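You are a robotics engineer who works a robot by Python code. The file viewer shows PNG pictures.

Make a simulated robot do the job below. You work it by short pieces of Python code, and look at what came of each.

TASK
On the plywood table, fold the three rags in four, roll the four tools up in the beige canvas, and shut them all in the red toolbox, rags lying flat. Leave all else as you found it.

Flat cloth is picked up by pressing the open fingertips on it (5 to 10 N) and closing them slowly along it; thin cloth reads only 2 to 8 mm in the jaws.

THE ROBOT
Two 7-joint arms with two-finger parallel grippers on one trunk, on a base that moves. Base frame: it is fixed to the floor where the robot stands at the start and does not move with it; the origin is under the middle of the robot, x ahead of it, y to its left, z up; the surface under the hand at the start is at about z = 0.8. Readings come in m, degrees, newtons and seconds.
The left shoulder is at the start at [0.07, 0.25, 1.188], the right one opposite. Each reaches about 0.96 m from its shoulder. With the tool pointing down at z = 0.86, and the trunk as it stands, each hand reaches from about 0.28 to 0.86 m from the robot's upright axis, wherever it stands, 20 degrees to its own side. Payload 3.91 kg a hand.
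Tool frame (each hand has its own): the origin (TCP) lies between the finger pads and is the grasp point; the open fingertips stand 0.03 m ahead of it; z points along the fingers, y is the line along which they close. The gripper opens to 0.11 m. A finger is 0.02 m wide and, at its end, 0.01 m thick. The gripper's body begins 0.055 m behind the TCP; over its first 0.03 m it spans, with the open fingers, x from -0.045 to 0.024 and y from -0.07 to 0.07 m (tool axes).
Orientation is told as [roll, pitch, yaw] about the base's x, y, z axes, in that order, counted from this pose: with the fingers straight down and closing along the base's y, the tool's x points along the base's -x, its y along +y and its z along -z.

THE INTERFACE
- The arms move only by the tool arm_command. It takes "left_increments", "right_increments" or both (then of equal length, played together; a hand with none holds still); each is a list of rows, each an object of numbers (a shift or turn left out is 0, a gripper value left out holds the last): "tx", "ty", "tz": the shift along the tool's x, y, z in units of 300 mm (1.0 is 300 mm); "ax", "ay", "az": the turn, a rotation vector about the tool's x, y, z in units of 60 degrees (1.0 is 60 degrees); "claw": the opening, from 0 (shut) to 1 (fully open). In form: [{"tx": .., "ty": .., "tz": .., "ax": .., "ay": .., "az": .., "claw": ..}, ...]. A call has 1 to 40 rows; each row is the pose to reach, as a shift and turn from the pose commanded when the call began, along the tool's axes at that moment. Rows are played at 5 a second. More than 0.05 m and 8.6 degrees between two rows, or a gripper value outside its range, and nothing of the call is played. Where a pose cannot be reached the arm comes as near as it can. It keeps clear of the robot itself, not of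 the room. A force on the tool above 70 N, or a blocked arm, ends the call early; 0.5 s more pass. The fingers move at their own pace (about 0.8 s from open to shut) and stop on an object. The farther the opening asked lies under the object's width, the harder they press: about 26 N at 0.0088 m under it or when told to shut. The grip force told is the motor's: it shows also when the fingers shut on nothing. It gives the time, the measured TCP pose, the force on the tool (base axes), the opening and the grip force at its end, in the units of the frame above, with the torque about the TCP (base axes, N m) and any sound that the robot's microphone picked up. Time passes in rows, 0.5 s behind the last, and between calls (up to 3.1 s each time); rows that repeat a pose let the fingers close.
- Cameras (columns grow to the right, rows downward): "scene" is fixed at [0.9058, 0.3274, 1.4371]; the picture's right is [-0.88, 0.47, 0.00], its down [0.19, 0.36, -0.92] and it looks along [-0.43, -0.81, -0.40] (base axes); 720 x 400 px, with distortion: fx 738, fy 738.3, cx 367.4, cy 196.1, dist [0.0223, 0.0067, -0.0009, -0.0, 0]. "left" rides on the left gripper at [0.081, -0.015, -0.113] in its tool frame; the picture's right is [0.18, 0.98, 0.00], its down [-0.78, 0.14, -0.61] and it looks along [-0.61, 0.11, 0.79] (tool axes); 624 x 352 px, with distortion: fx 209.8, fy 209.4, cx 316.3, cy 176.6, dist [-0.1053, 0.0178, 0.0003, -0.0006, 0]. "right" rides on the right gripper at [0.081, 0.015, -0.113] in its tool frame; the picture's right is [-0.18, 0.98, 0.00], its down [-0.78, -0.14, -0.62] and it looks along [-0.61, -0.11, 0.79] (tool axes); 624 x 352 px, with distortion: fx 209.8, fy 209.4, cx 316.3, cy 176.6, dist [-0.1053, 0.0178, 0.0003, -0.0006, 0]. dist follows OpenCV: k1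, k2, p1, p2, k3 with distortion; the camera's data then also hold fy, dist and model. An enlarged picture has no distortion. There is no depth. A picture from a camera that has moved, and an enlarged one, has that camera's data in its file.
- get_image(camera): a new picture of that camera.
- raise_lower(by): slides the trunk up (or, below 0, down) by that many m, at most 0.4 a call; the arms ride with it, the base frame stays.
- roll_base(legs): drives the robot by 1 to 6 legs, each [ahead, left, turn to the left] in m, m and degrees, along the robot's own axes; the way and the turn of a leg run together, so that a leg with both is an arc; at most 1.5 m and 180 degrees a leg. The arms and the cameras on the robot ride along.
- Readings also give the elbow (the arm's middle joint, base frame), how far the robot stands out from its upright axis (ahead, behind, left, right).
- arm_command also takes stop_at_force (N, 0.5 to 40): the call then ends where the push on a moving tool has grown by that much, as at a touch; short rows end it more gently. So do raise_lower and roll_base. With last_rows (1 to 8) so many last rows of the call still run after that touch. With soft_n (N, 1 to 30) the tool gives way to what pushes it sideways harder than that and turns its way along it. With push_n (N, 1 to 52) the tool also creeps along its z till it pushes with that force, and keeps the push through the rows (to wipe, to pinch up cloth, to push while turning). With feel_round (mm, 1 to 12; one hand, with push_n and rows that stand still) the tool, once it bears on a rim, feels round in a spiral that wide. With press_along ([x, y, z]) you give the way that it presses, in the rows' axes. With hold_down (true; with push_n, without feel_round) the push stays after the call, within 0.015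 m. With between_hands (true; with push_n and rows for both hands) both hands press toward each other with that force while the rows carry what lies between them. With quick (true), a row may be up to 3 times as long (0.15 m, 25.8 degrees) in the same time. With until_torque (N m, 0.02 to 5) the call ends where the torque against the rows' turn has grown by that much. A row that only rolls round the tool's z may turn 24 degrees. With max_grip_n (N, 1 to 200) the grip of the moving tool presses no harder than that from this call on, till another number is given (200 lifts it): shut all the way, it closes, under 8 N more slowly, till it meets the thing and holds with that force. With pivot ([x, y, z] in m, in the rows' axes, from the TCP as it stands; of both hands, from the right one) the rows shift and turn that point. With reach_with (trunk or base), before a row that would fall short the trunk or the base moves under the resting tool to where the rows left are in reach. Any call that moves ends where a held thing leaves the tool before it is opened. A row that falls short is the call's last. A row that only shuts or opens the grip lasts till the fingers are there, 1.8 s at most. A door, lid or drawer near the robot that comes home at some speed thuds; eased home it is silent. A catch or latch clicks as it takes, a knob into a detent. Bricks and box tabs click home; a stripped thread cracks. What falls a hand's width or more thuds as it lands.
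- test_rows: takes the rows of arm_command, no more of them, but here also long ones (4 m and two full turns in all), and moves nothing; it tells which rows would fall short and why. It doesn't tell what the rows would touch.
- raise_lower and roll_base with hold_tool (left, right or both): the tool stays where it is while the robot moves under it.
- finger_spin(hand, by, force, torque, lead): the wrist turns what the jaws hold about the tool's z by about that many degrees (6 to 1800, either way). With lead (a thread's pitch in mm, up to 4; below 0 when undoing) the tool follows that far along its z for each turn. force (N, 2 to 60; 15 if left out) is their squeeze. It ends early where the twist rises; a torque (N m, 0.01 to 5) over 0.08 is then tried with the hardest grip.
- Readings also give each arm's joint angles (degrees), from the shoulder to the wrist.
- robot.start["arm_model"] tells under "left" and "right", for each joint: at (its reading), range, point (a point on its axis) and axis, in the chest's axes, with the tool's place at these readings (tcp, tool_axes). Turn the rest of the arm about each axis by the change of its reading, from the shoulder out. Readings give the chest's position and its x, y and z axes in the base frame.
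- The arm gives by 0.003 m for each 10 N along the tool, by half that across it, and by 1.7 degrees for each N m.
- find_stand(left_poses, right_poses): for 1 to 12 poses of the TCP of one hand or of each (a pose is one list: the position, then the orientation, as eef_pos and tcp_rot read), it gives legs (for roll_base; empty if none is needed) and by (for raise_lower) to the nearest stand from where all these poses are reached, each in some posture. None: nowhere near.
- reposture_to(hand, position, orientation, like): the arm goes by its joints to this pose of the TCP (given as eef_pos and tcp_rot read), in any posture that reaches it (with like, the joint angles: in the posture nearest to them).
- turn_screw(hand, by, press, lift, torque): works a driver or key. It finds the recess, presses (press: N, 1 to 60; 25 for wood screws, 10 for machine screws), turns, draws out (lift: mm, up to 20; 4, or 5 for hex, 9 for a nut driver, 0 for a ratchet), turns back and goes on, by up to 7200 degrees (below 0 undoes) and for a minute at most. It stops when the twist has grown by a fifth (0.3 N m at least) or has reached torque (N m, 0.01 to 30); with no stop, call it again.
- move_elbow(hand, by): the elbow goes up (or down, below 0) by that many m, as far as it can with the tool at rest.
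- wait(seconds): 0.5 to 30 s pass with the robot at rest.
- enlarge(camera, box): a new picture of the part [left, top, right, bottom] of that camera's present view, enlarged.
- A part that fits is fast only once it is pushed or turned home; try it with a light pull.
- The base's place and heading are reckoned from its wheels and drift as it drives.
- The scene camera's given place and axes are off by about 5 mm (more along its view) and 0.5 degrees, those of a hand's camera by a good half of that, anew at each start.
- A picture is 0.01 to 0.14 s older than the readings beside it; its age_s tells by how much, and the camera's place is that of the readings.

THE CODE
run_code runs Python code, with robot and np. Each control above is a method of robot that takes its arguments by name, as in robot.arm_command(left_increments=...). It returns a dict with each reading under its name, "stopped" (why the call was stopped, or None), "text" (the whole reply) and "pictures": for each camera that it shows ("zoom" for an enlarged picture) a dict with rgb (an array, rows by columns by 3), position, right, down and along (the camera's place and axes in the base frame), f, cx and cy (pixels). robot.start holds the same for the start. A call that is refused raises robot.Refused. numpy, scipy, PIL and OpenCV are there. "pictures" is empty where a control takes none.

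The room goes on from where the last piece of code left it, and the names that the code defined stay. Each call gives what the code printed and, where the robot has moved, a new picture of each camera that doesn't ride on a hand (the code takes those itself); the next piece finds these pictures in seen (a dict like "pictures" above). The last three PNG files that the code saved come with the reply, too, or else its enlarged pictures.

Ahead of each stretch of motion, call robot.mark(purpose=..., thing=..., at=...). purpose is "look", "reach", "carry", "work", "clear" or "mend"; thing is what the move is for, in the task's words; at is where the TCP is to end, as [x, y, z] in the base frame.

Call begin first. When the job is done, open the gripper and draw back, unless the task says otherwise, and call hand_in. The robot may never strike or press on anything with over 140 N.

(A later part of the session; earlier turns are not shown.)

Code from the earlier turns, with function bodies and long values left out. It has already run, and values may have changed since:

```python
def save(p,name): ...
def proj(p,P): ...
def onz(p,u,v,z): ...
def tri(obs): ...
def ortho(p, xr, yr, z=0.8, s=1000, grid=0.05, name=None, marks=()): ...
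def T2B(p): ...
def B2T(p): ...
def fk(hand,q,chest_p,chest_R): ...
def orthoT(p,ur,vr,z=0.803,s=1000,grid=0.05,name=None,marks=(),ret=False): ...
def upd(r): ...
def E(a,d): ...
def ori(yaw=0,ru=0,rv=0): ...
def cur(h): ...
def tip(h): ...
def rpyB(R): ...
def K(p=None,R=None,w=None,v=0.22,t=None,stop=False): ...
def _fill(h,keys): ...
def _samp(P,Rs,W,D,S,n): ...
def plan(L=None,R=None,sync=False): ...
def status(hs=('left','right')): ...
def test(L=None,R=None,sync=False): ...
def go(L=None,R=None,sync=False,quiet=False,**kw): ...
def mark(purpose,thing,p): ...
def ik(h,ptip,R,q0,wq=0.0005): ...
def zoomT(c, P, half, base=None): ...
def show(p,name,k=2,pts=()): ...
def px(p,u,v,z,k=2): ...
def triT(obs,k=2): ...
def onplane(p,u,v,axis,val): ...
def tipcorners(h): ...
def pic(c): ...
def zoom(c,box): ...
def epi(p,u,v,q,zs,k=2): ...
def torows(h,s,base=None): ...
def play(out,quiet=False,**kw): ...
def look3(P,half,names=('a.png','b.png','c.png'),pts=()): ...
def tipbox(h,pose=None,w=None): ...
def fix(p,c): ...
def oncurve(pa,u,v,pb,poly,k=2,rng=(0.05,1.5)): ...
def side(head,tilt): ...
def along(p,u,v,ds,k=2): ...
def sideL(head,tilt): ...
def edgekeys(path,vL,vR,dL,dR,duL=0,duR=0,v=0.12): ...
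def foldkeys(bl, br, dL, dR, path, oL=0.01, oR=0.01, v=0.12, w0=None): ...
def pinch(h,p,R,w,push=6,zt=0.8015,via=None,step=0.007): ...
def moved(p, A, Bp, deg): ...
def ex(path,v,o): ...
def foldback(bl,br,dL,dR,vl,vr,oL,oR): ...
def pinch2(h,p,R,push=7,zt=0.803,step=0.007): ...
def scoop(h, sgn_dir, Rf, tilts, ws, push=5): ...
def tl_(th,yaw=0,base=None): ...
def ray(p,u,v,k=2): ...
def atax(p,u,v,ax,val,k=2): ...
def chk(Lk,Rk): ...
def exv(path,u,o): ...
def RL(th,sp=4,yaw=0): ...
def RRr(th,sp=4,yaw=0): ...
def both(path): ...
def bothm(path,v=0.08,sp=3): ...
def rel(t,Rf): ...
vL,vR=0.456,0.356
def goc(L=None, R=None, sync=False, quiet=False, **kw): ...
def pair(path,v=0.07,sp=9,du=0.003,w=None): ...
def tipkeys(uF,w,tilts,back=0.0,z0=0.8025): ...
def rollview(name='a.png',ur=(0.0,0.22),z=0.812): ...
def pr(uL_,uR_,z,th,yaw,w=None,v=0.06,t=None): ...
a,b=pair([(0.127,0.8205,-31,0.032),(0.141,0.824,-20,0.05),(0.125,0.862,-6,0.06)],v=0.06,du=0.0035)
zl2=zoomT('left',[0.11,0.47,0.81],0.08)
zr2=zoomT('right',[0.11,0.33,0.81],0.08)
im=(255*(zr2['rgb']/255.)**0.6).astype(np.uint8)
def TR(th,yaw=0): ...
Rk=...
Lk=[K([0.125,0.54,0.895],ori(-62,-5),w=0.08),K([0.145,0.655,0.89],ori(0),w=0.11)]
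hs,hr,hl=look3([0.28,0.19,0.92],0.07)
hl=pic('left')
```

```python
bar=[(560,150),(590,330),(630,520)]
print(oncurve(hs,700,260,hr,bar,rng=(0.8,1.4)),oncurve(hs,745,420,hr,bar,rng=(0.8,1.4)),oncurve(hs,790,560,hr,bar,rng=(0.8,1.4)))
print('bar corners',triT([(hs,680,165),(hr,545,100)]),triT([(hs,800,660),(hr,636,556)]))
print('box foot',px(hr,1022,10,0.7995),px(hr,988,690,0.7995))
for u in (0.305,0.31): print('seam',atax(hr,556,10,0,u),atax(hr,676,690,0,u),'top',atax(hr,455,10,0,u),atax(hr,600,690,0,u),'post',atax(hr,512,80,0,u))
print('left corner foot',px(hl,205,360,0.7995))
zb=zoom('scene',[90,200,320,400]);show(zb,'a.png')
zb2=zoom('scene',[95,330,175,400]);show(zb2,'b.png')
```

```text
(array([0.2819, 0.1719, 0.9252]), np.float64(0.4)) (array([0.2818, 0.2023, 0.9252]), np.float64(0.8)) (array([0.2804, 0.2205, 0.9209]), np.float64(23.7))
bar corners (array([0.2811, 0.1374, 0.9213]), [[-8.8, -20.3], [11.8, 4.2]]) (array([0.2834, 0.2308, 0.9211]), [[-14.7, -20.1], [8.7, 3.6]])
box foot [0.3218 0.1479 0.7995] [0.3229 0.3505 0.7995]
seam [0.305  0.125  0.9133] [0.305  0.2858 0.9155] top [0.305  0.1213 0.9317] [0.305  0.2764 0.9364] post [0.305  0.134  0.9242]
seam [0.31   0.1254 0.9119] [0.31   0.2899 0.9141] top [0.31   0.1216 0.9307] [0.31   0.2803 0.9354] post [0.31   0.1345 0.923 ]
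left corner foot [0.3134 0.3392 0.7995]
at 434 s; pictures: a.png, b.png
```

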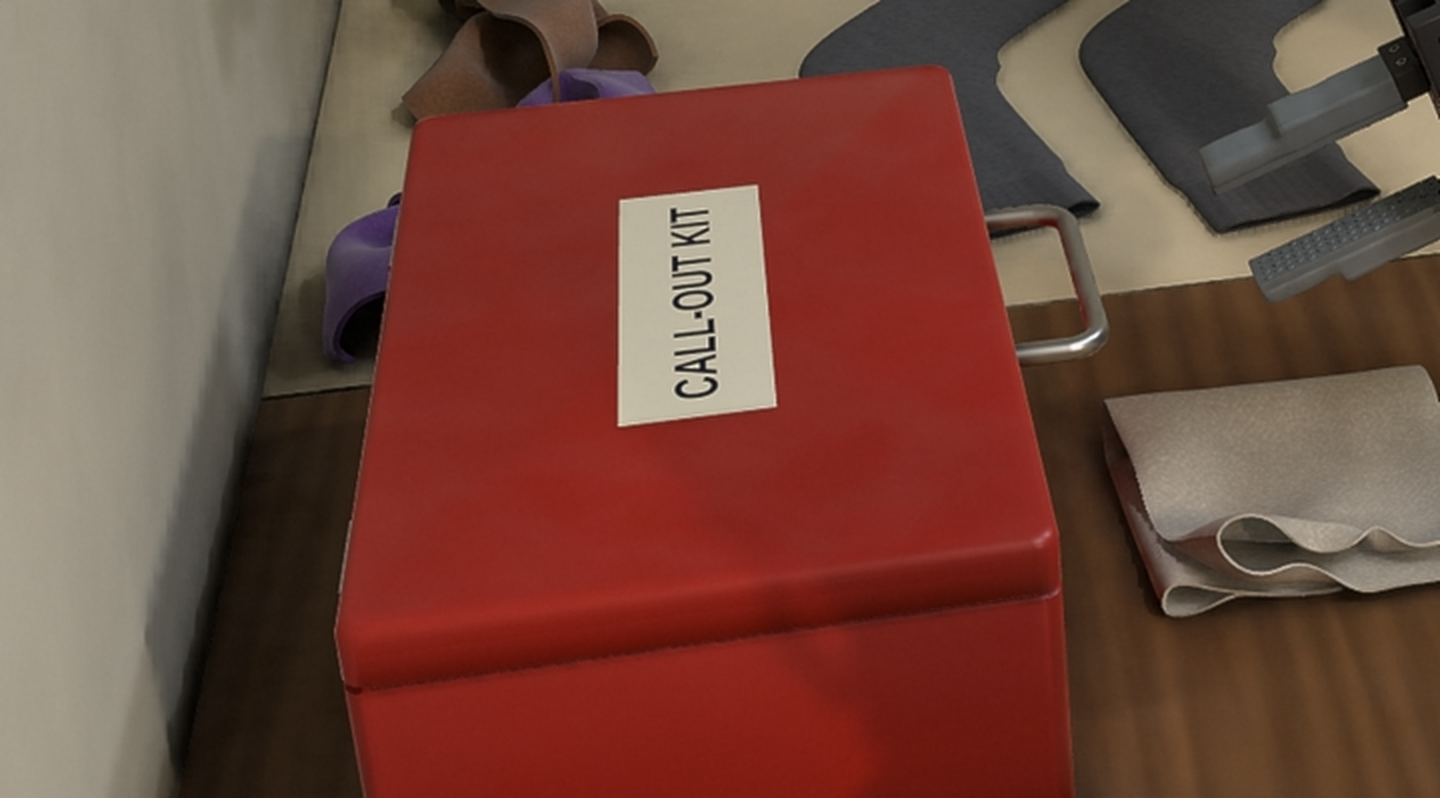

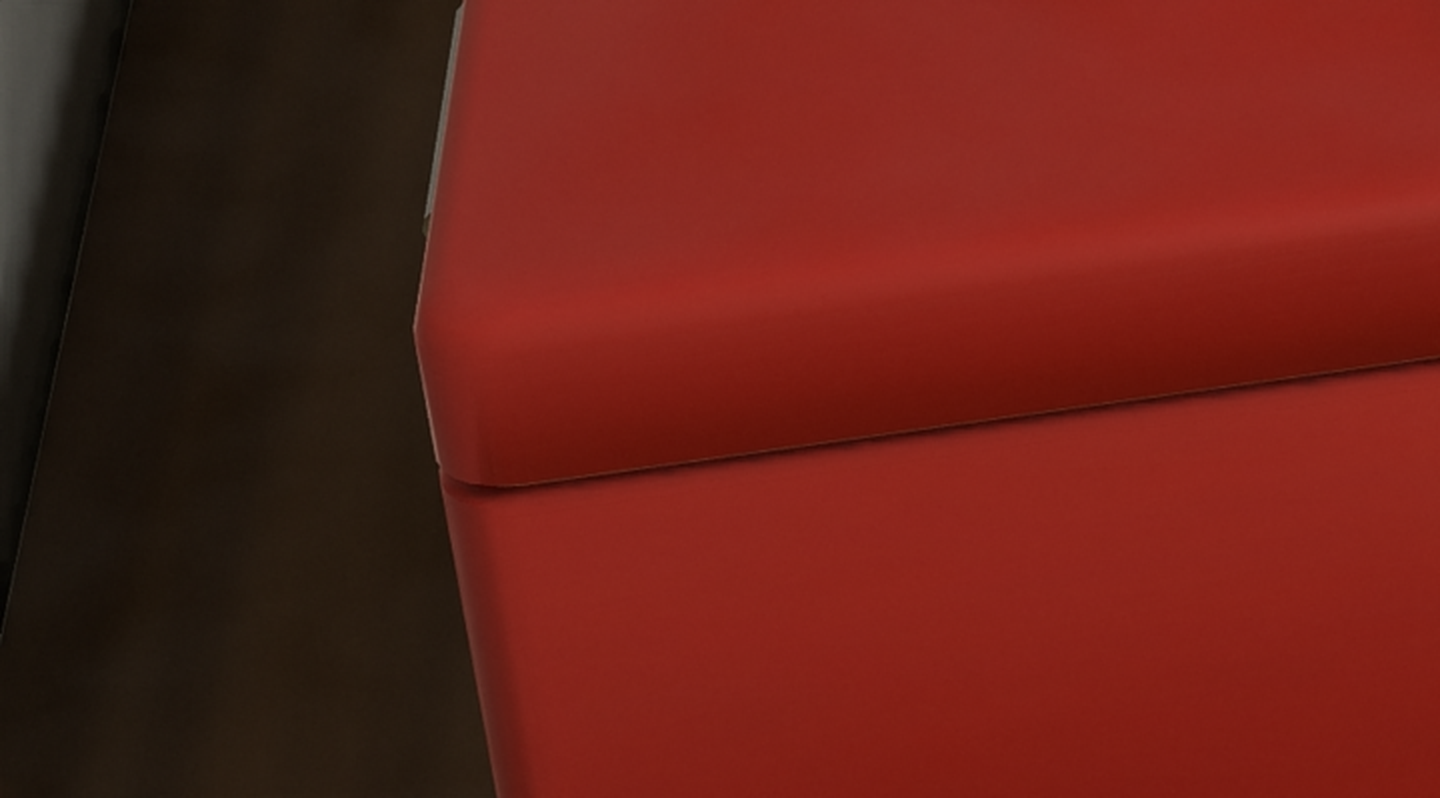

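```python
for v in (0.355,0.362): print(atax(zb,343,690,1,v),atax(zb,1060,588,1,v),atax(zb,337,630,1,v),atax(zb,1057,532,1,v))
print('bar by scene',atax(zb,1088,280,2,0.922),atax(zb,1040,215,2,0.922),atax(zb,1060,352,2,0.922))
print('wall',px(zb,262,398,0.7995),px(zb,180,780,0.7995))
print('right bar line',[atax(hr,*q,0,0.284) for q in bar])
```

```text
[0.5208 0.355  0.9017] [0.3097 0.355  0.9043] [0.5195 0.355  0.9228] [0.3097 0.355  0.9248]
[0.5195 0.362  0.9067] [0.3103 0.362  0.9093] [0.5183 0.362  0.9275] [0.3103 0.362  0.9295]
bar by scene [0.279  0.1966 0.922 ] [0.2899 0.1439 0.922 ] [0.295 0.244 0.922]
wall [0.5975 0.0005 0.7995] [0.5961 0.2487 0.7995]
right bar line [array([0.284 , 0.1438, 0.9235]), array([0.284 , 0.1758, 0.9247]), array([0.284 , 0.2186, 0.9244])]
at 434 s; pictures: none, as the robot has not moved
```

```python
HG=np.array([0.526,0.908]);RB=0.2425;A00=3.8
def lidkey(al,w=None,depth=0.013,v=0.12,th=None,t=None):
    th=70-35*al/96 if th is None else th;R_=TR(th);a=np.radians(al+A00)
    b=np.array([HG[0]-RB*np.cos(a),0.188,HG[1]+RB*np.sin(a)]);return K(b+depth*R_[:,2],R_,w=w,v=v,t=t)
mark('reach','toolbox handle',lidkey(0)['p'])
test(R=[lidkey(a) for a in (0,12,24,36,48,60,72,84,96)])
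go(R=[lidkey(0,w=0.032,v=0.1),K(w=0.0135,t=0.4)])
mark('work','toolbox lid, open',lidkey(96)['p'])
r=go(R=[lidkey(6,t=1.0)],stop_at_force=12)
print(r['text'][-300:])
zr=zoomT('right',[0.29,0.19,0.94],0.07);show(zr,'b.png');zb=zoom('scene',[90,200,320,400]);show(zb,'a.png')
```

```text
25 rows: every row is in reach
t 435.9 rows 7
right tip [0.2966 0.1884 0.92  ] z [ 0.94  0.   -0.34] x [ 0. -1.  0.] w 0.0143 g 1.1 F [-0.2 -0.4 -1. ] q [73.9, 33.8, -122.7, 106.0, -15.0, -74.9, 31.2]
t 437.4 rows 5
right tip [0.2987 0.1883 0.9446] z [ 0.93  0.   -0.38] x [ 0. -1. -0.] w 0.0143 g 0.7 F [-0.9 -0.6 -0.9] q [77.3, 35.2, -122.1, 109.2, -10.1, -73.7, 28.8]
 about the tool's z of: [260.0, -220.0]
trunk travel left (down, up): [-0.754, 0.186]
robot x, y, heading: [-0.0005, -0.2187, -15.7]
stands out: [0.66, 0.29, 0.66, 0.55]
chest position: [0.0053, -0.218, 1.3182]
chest axes: [[0.963, -0.2694, -0.0037], [0.2694, 0.963, -0.0006], [0.0038, -0.0004, 1.0]]
at 437 s; pictures: scene, b.png, a.png
```

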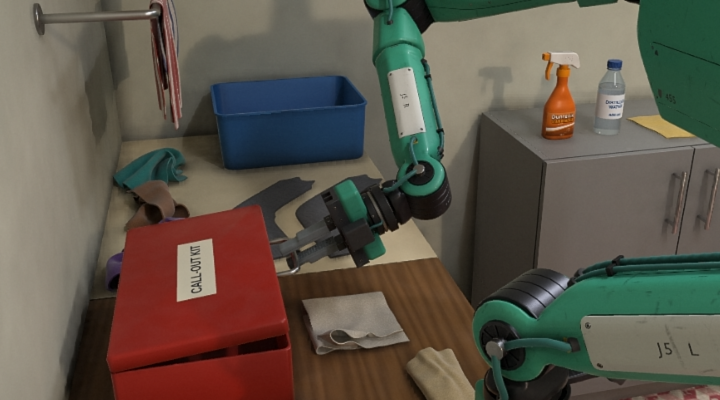

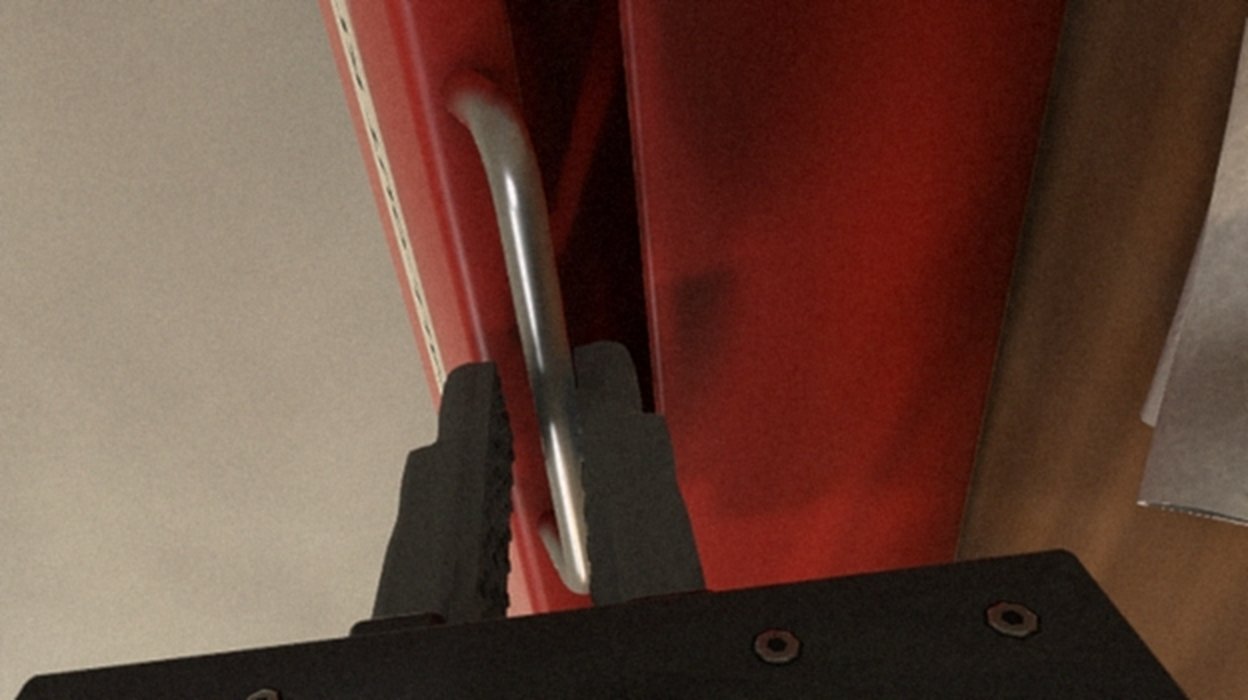

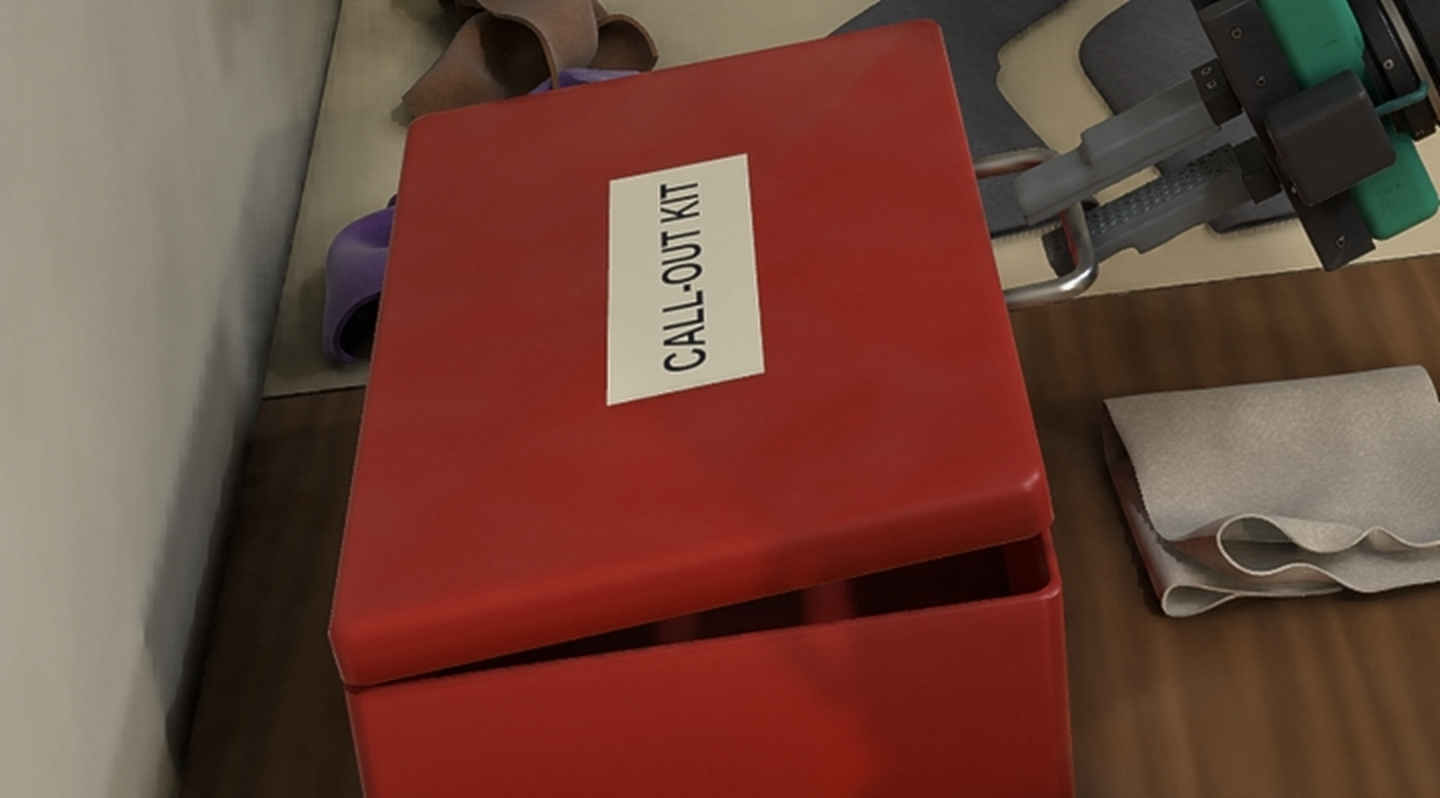

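```python
r=go(R=[lidkey(a,depth=0.015,v=0.14) for a in (18,32,46,60,74,88)])
zb=pic('scene');show(zb,'a.png')
r=go(R=[lidkey(96,depth=0.014,t=1.0)],stop_at_force=5)
zr=zoomT('right',[0.56,0.19,1.14],0.07);show(zr,'b.png');zb=zoom('scene',[40,20,260,200]);show(zb,'c.png')
```

```text
t 441.2 rows 16
right tip [0.5419 0.1881 1.1397] z [ 0.62 -0.   -0.79] x [-0. -1.  0.] w 0.014 g 0.4 F [-0.2 -0.3  0.9] q [99.1, 19.4, -109.5, 59.7, 77.4, -51.8, -40.7]
t 443.4 rows 5
right tip [0.5762 0.1883 1.1354] z [ 0.57  0.   -0.82] x [-0. -1. -0.] w 0.014 g 0.4 F [ 0.4 -1.   0.8] q [95.4, 12.7, -105.3, 43.0, 84.2, -54.2, -54.1]
at 443 s; pictures: scene, a.png, b.png, c.png
```

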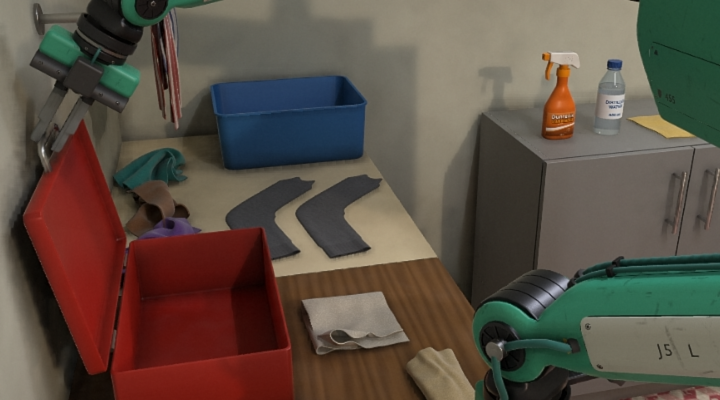

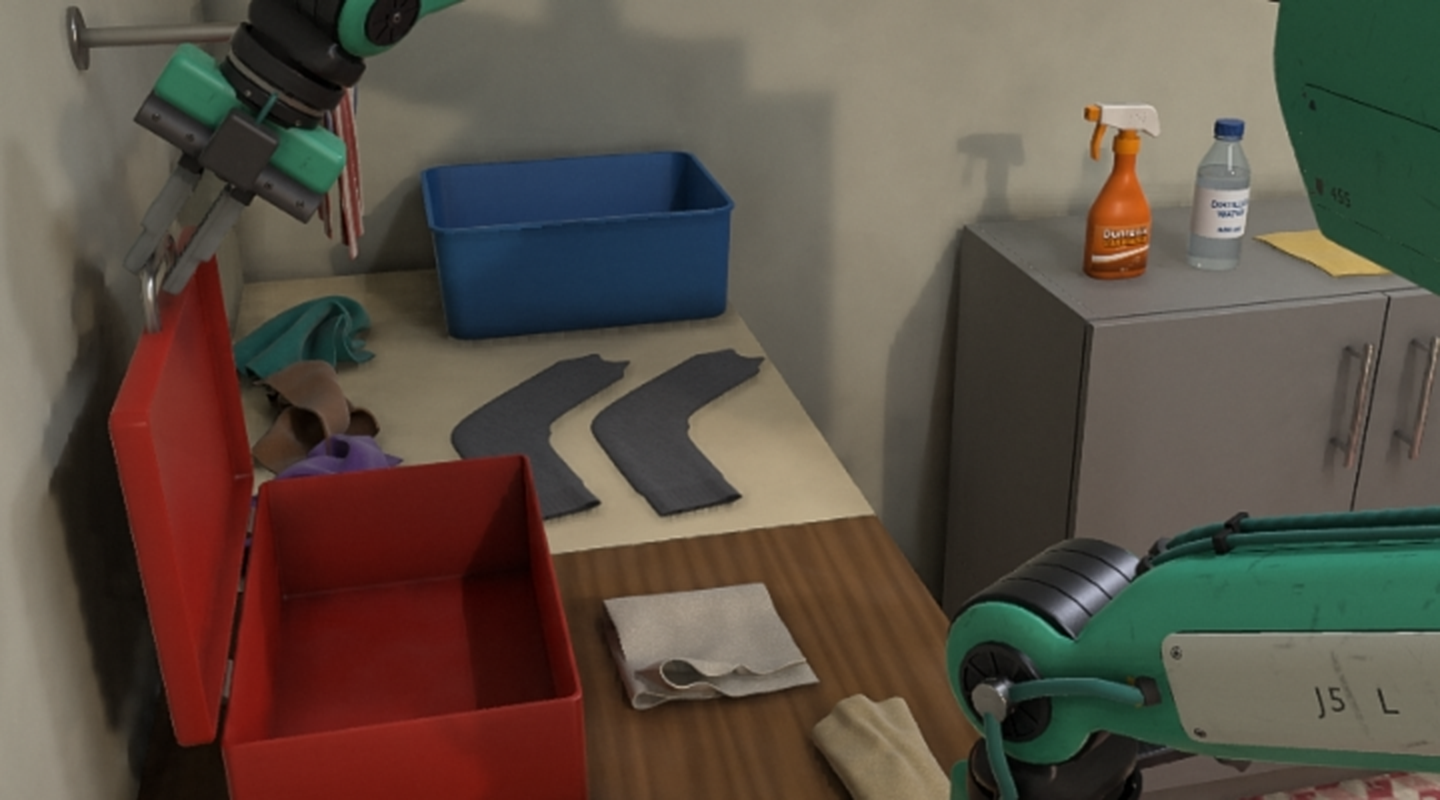

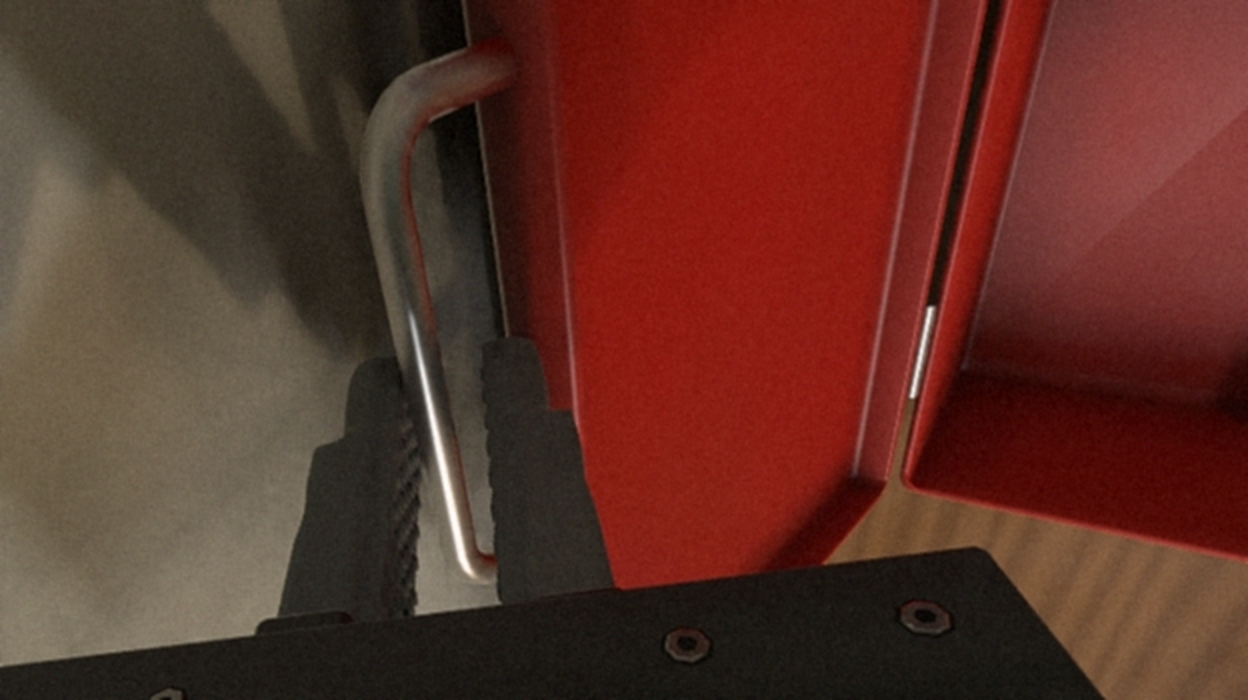

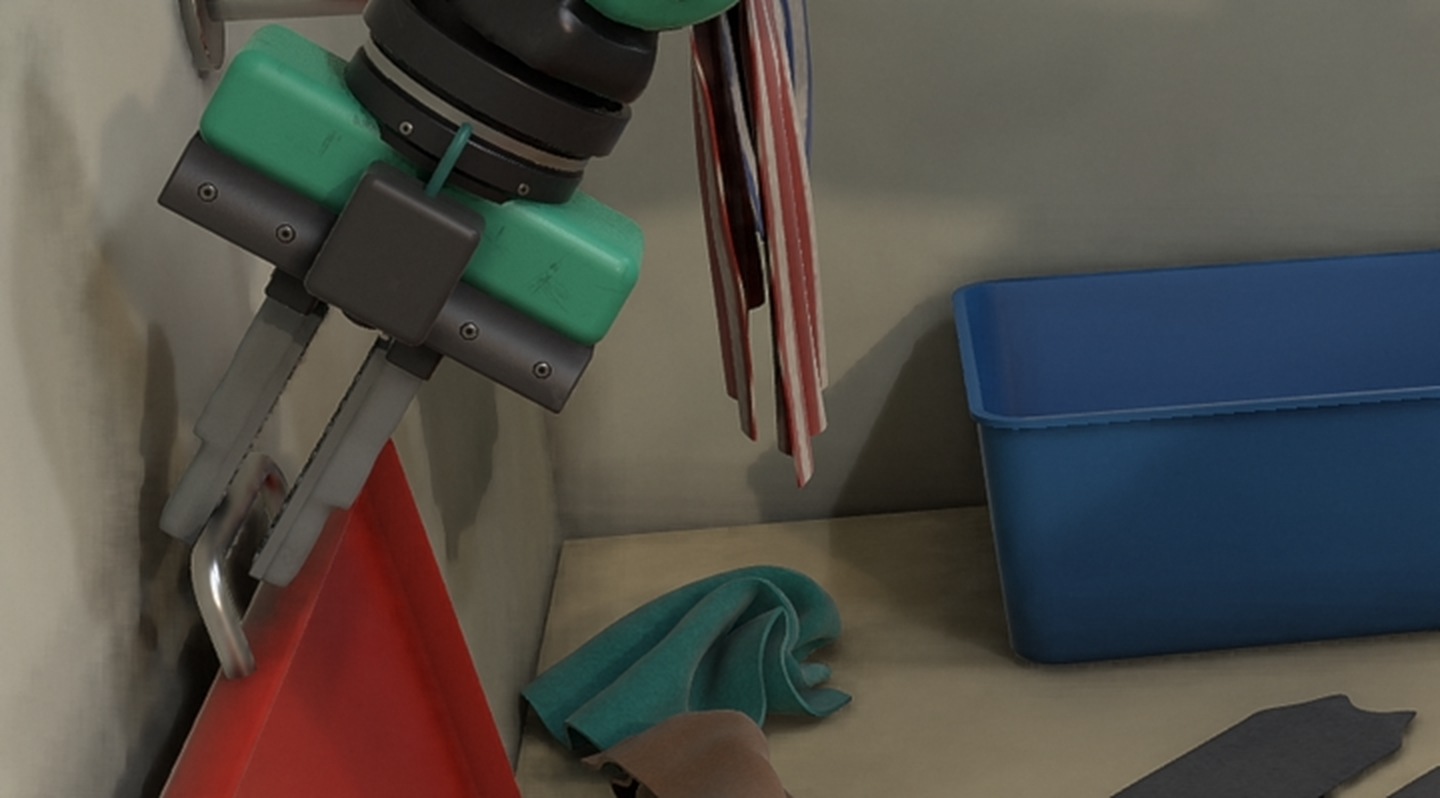

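```python
r=go(R=[K([0.583,0.188,1.141],TR(33),t=0.6)],stop_at_force=3,quiet=True)
mark('clear','toolbox handle',[0.53,0.188,1.19])
r=go(R=[K([0.577,0.188,1.155],TR(33),w=0.014,v=0.04),K([0.555,0.188,1.18],TR(33),w=0.02,v=0.1)],quiet=True)
print(r['text'][-200:])
zb=zoom('scene',[0,60,300,400]);show(zb,'a.png')
hr0=pic('right');show(hr0,'b.png')
```

```text
STOPPED: stopped in row 3 (right hand): the force on the tool changed by as much as was asked; the commanded pose now lies on the row's line, as far along as t
ading: [-0.0005, -0.2187, -15.7]
stands out: [0.92, 0.29, 0.66, 0.42]
chest position: [0.0064, -0.2177, 1.3184]
chest axes: [[0.963, -0.2693, -0.0045], [0.2693, 0.963, -0.001], [0.0046, -0.0002, 1.0]]
at 446 s; pictures: scene, a.png, b.png
```

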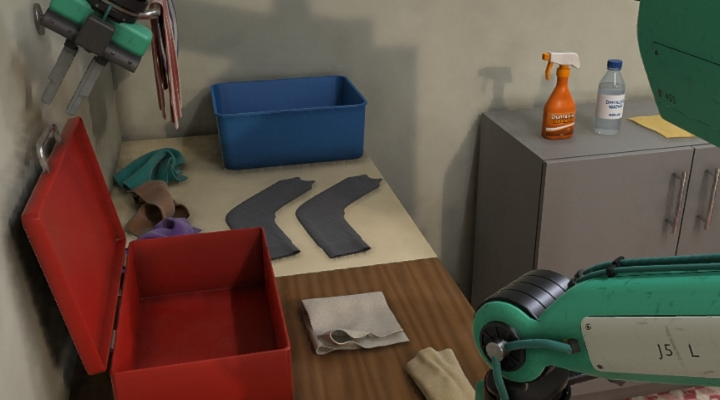

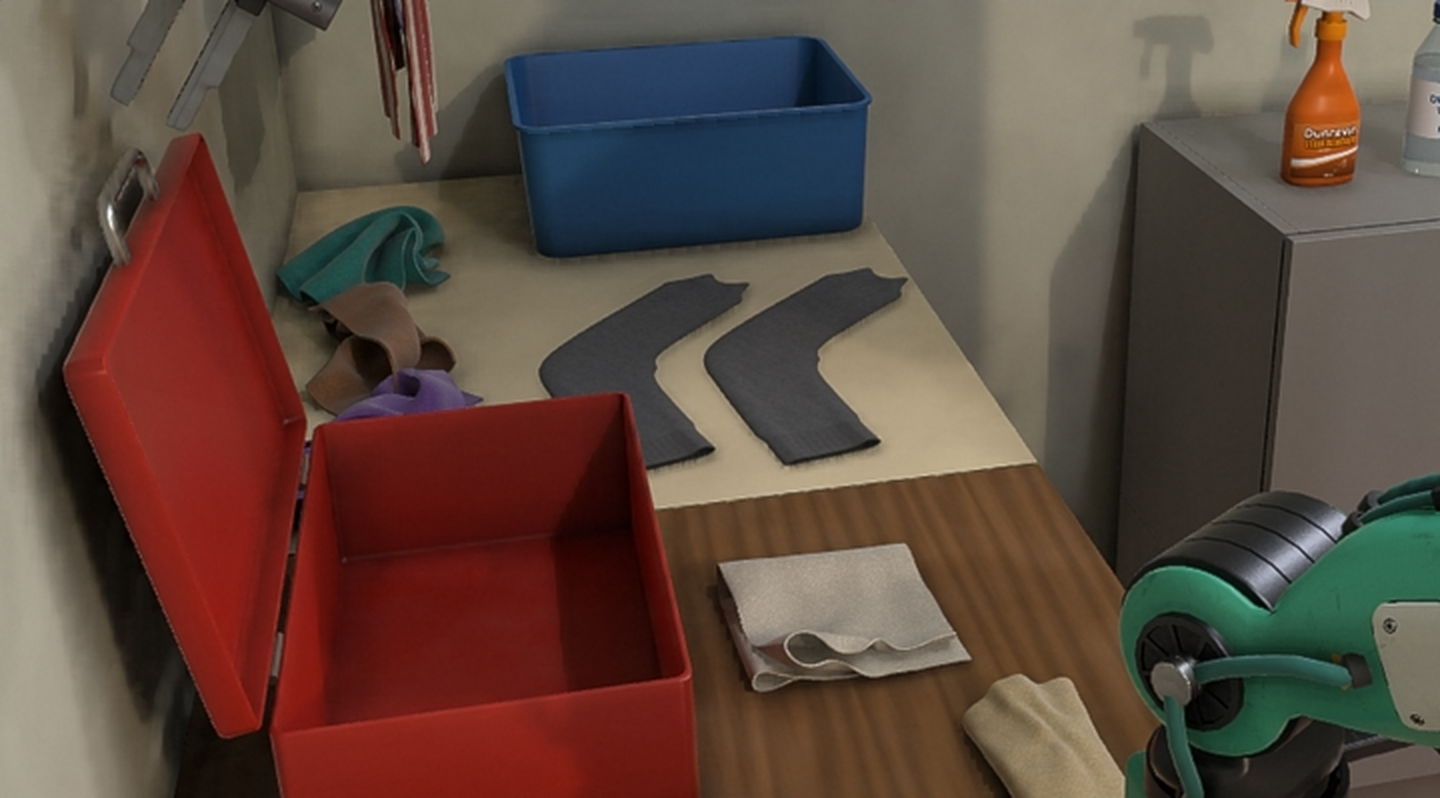

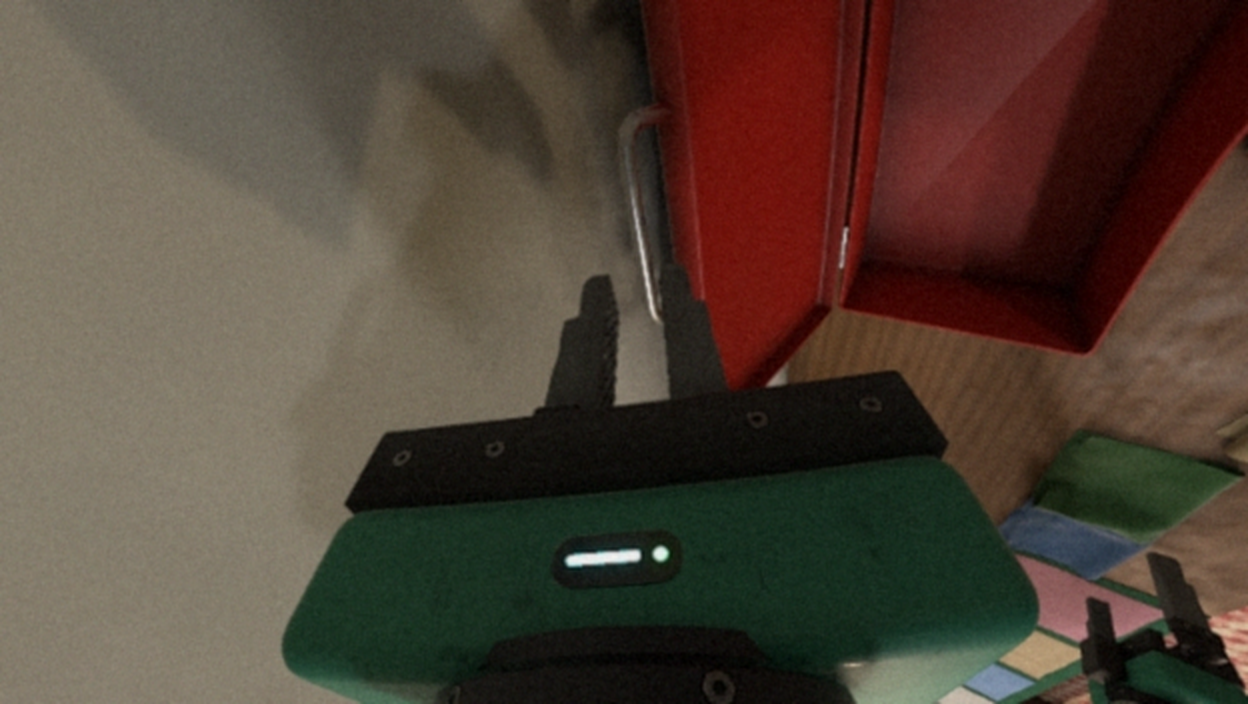

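```python
print('rim',[px(zb,*q,0.907).round(3) for q in [(315,427),(628,394),(692,680),(273,730)]])
print('floor far corners',px(zb,343,560,0.803).round(3),px(zb,632,527,0.803).round(3),atax(zb,343,560,1,0.024))
print('rim by right',[px(hr0,*q,0.908).round(3) for q in [(843,306),(1092,352),(875,20),(1240,140)]],'floor',px(hr0,866,262,0.803).round(3),px(hr0,1075,290,0.803).round(3))
print('bar open',oncurve(hr0,637,210,zb,[(135,155),(103,200),(105,235)],rng=(0.1,0.3)),atax(hr0,637,210,1,0.185),atax(hr0,624,135,1,0.145),atax(hr0,655,315,1,0.232))
mark('reach','grey rag',[0.205,0.165,0.806])
Rk=[K([0.42,0.18,1.10],TR(22),w=0.04),K([0.25,0.168,0.98],TR(5),w=0.065),K([0.205,0.165,0.885],TR(0),w=0.07)]
test(R=Rk);go(R=Rk)
hr=pic('right');zr=zoomT('right',[0.195,0.165,0.81],0.1);show(zr,'b.png')
orthoT([hr,zr],(0.08,0.33),(0.05,0.30),z=0.806,s=3000,name='a.png',grid=0.02)
```

```text
rim [array([0.521, 0.021, 0.907]), array([0.312, 0.018, 0.907]), array([0.311, 0.364, 0.907]), array([0.519, 0.359, 0.907])]
floor far corners [0.516 0.022 0.803] [0.316 0.022 0.803] [0.5153 0.024  0.8043]
rim by right [array([0.518, 0.354, 0.908]), array([0.315, 0.356, 0.908]), array([0.517, 0.115, 0.908]), array([0.312, 0.197, 0.908])] floor [0.513 0.356 0.803] [0.313 0.356 0.803]
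bar open (array([0.5771, 0.1701, 1.1428]), np.float64(0.1)) [0.6033 0.185  1.1071] [0.6025 0.145  1.1077] [0.5818 0.232  1.137 ]
14 rows: every row is in reach
t 450.3 rows 14
right tip [0.2043 0.1648 0.8862] z [-0.01  0.01 -1.  ] x [ 0.   -1.   -0.01] w 0.0685 g 0.1 F [ 0.2 -0.6  0.3] q [85.8, 36.2, -116.7, 99.0, 81.4, -61.6, -24.7]
at 450 s; pictures: scene, b.png, a.png
```

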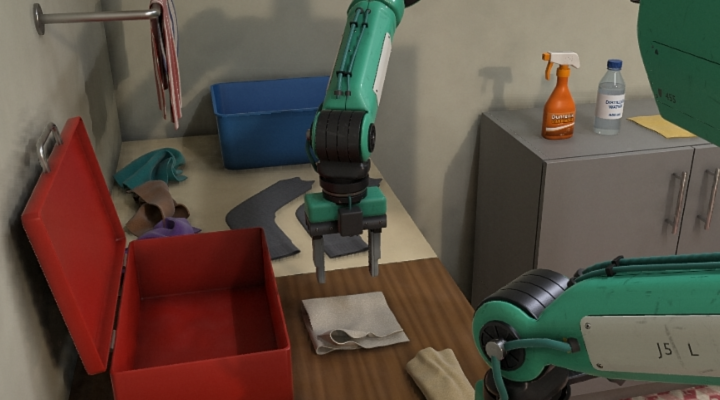

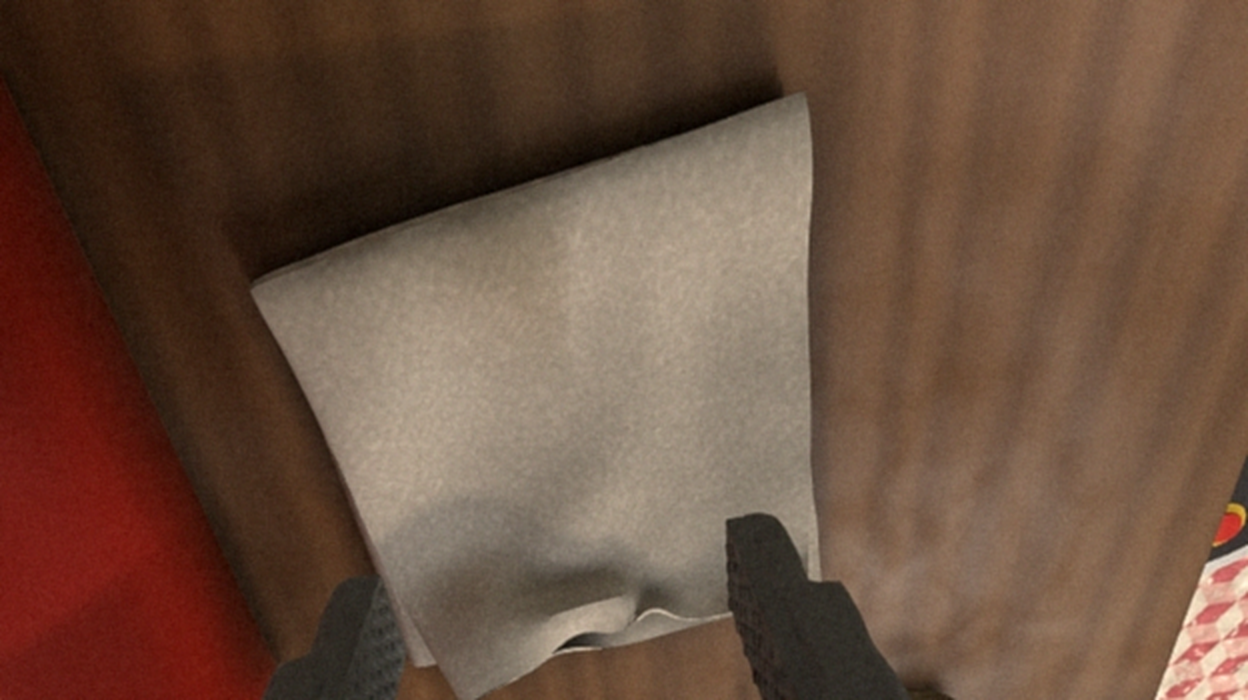

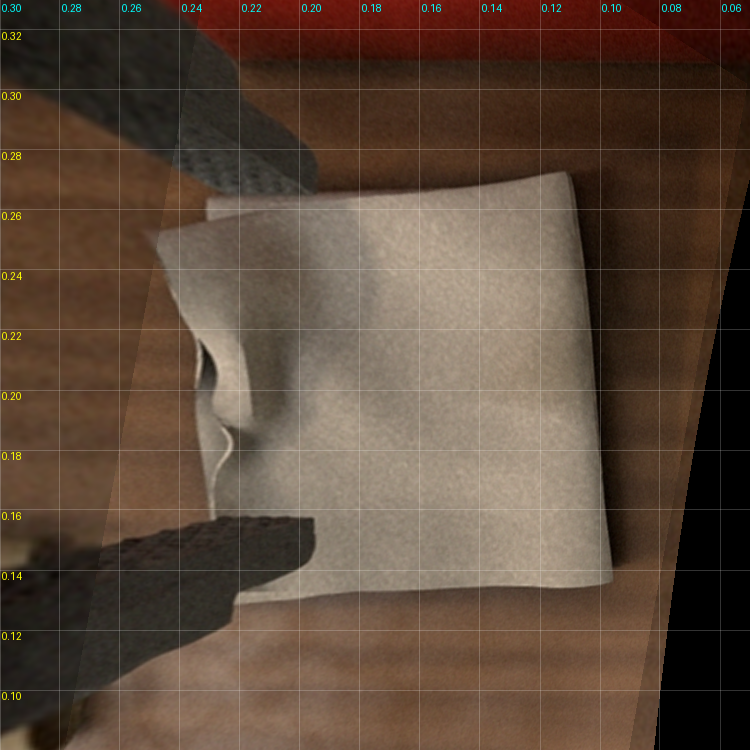

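```python
mark('work','folded rags, slid to the table edge',[0.048,0.165,0.806])
go(L=[K([0.16,0.658,0.818],ori(0),v=0.14)],R=[K([0.217,0.166,0.818],TR(0),w=0.06,v=0.14)],sync=True,quiet=True)
r=go(L=[K([0.16,0.658,0.802],t=0.8)],R=[K([0.217,0.166,0.801],t=0.8)],sync=True,stop_at_force=3)
zL,zR=tip('left')[2],tip('right')[2]
hl=pic('left');hr=pic('right')
I1=orthoT([hl],(0.0,0.28),(0.5,0.82),z=0.806,s=2000,name='a.png',grid=0.02)
go(L=[K([0.16,0.658,zL],t=0.8),K([0.125,0.658,zL],v=0.07)],R=[K([0.217,0.166,zR],t=0.8),K([0.177,0.166,zR],v=0.07)],sync=True,push_n=8)
hl=pic('left');hr=pic('right')
orthoT([hl],(0.0,0.28),(0.5,0.82),z=0.806,s=2000,name='b.png',grid=0.02)
show(zoom('scene',[300,280,480,380]),'c.png')
```

```text
STOPPED: stopped in row 4 (left hand): the force on the tool changed by as much as was asked; the commanded pose now lies on the row's line, as far along as th
t 453.1 rows 4
left tip [0.1599 0.6584 0.8043] z [-0.   -0.01 -1.  ] x [-1.  0.  0.] w 0.109 g 0.3 F [ 0.3 -0.2  1.2] q [71.7, 52.4, -111.2, 99.8, 70.3, -57.5, 55.7]
right tip [0.216  0.1661 0.8037] z [ 0.  0. -1.] x [ 0. -1. -0.] w 0.0595 g 0.0 F [-0.3  0.1  1.4] q [78.2, 31.6, -118.4, 89.1, 78.1, -55.6, -26.7]
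t 455.1 rows 8
left tip [0.1276 0.6572 0.8038] z [ 0.01 -0.01 -1.  ] x [-1.   -0.01 -0.01] w 0.109 g 0.1 F [2.7 0.6 8.9] q [70.2, 55.2, -111.5, 105.1, 65.9, -57.2, 60.0]
right tip [0.18   0.1654 0.803 ] z [ 0.01 -0.   -1.  ] x [-0. -1.  0.] w 0.0592 g 0.1 F [ 2.8 -0.1  8.7] q [77.8, 34.0, -119.2, 95.6, 73.2, -55.7, -20.9]
at 455 s; pictures: scene, a.png, b.png, c.png
```

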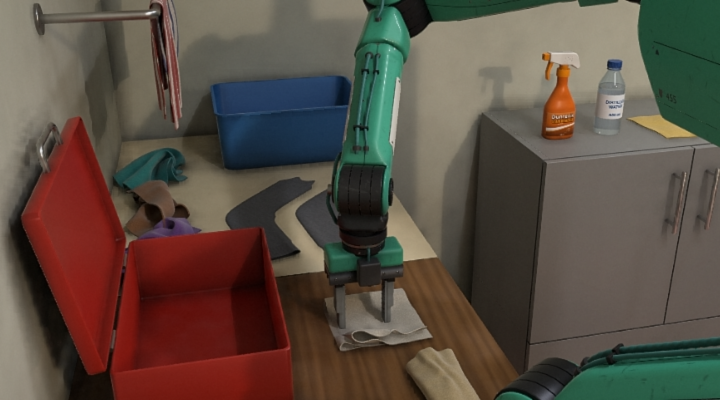

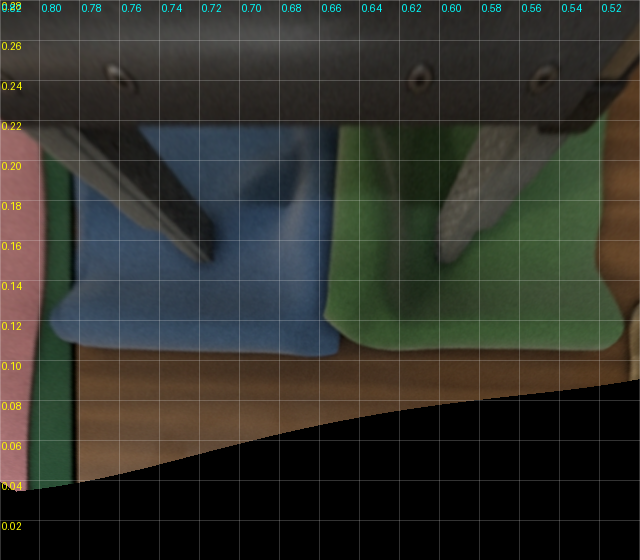

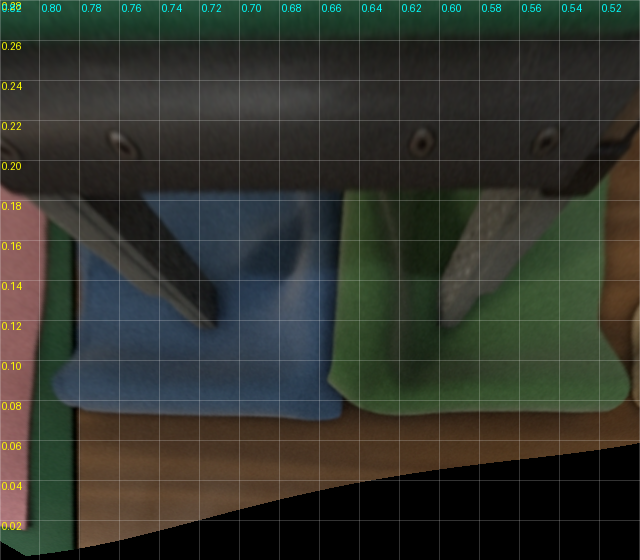

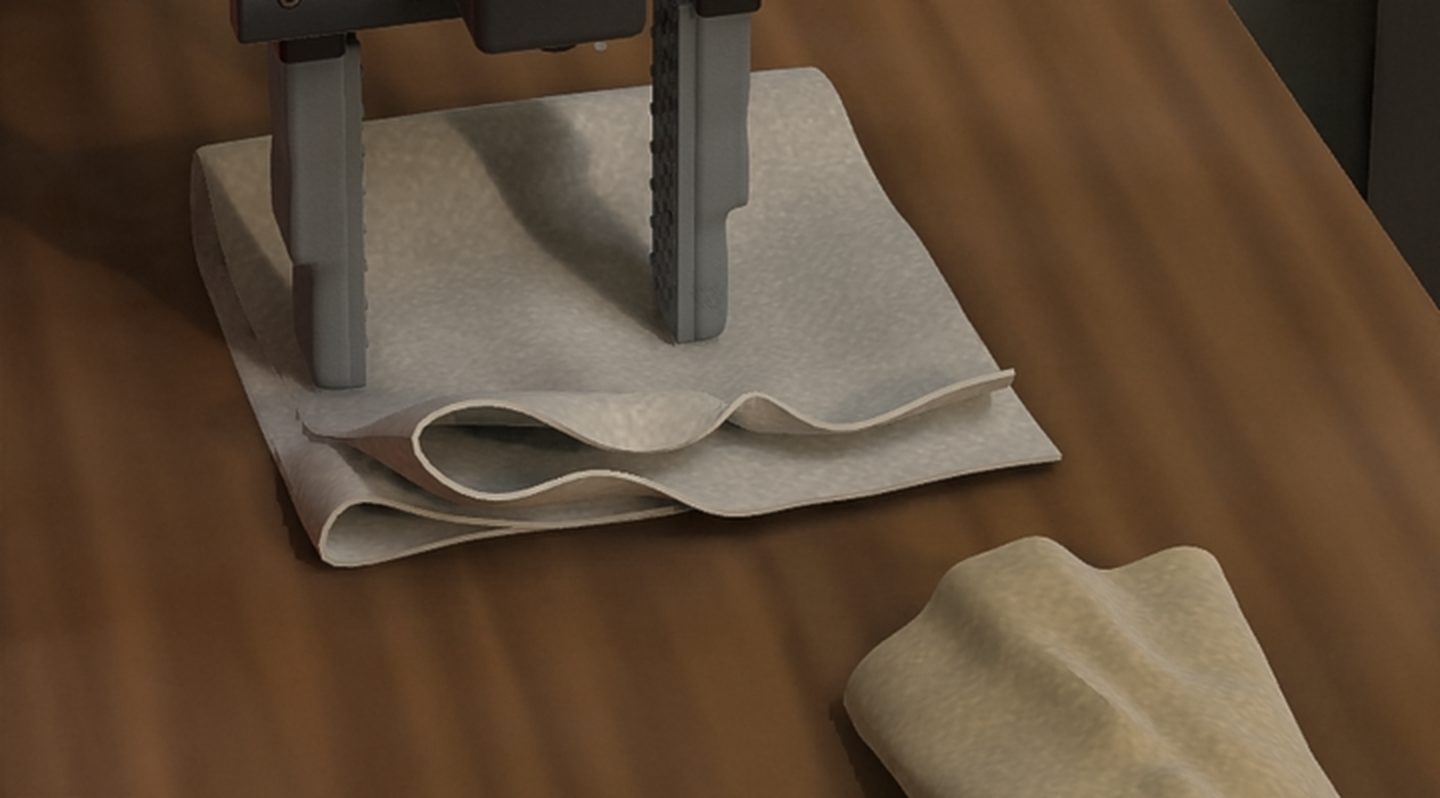

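```python
status()
```

```text
left tip [0.1276 0.6572 0.8038] z [ 0.01 -0.01 -1.  ] x [-1.   -0.01 -0.01] w 0.109 g 0.1 F [2.7 0.6 8.9] q [70.2, 55.2, -111.5, 105.1, 65.9, -57.2, 60.0]
right tip [0.18   0.1654 0.803 ] z [ 0.01 -0.   -1.  ] x [-0. -1.  0.] w 0.0592 g 0.1 F [ 2.8 -0.1  8.7] q [77.8, 34.0, -119.2, 95.6, 73.2, -55.7, -20.9]
at 455 s; pictures: none, as the robot has not moved
```

```python
s=pic('scene');show(s,'a.png');l=pic('left');show(l,'b.png');r_=pic('right');show(r_,'c.png')
```

```text
at 455 s; pictures: a.png, b.png, c.png
```

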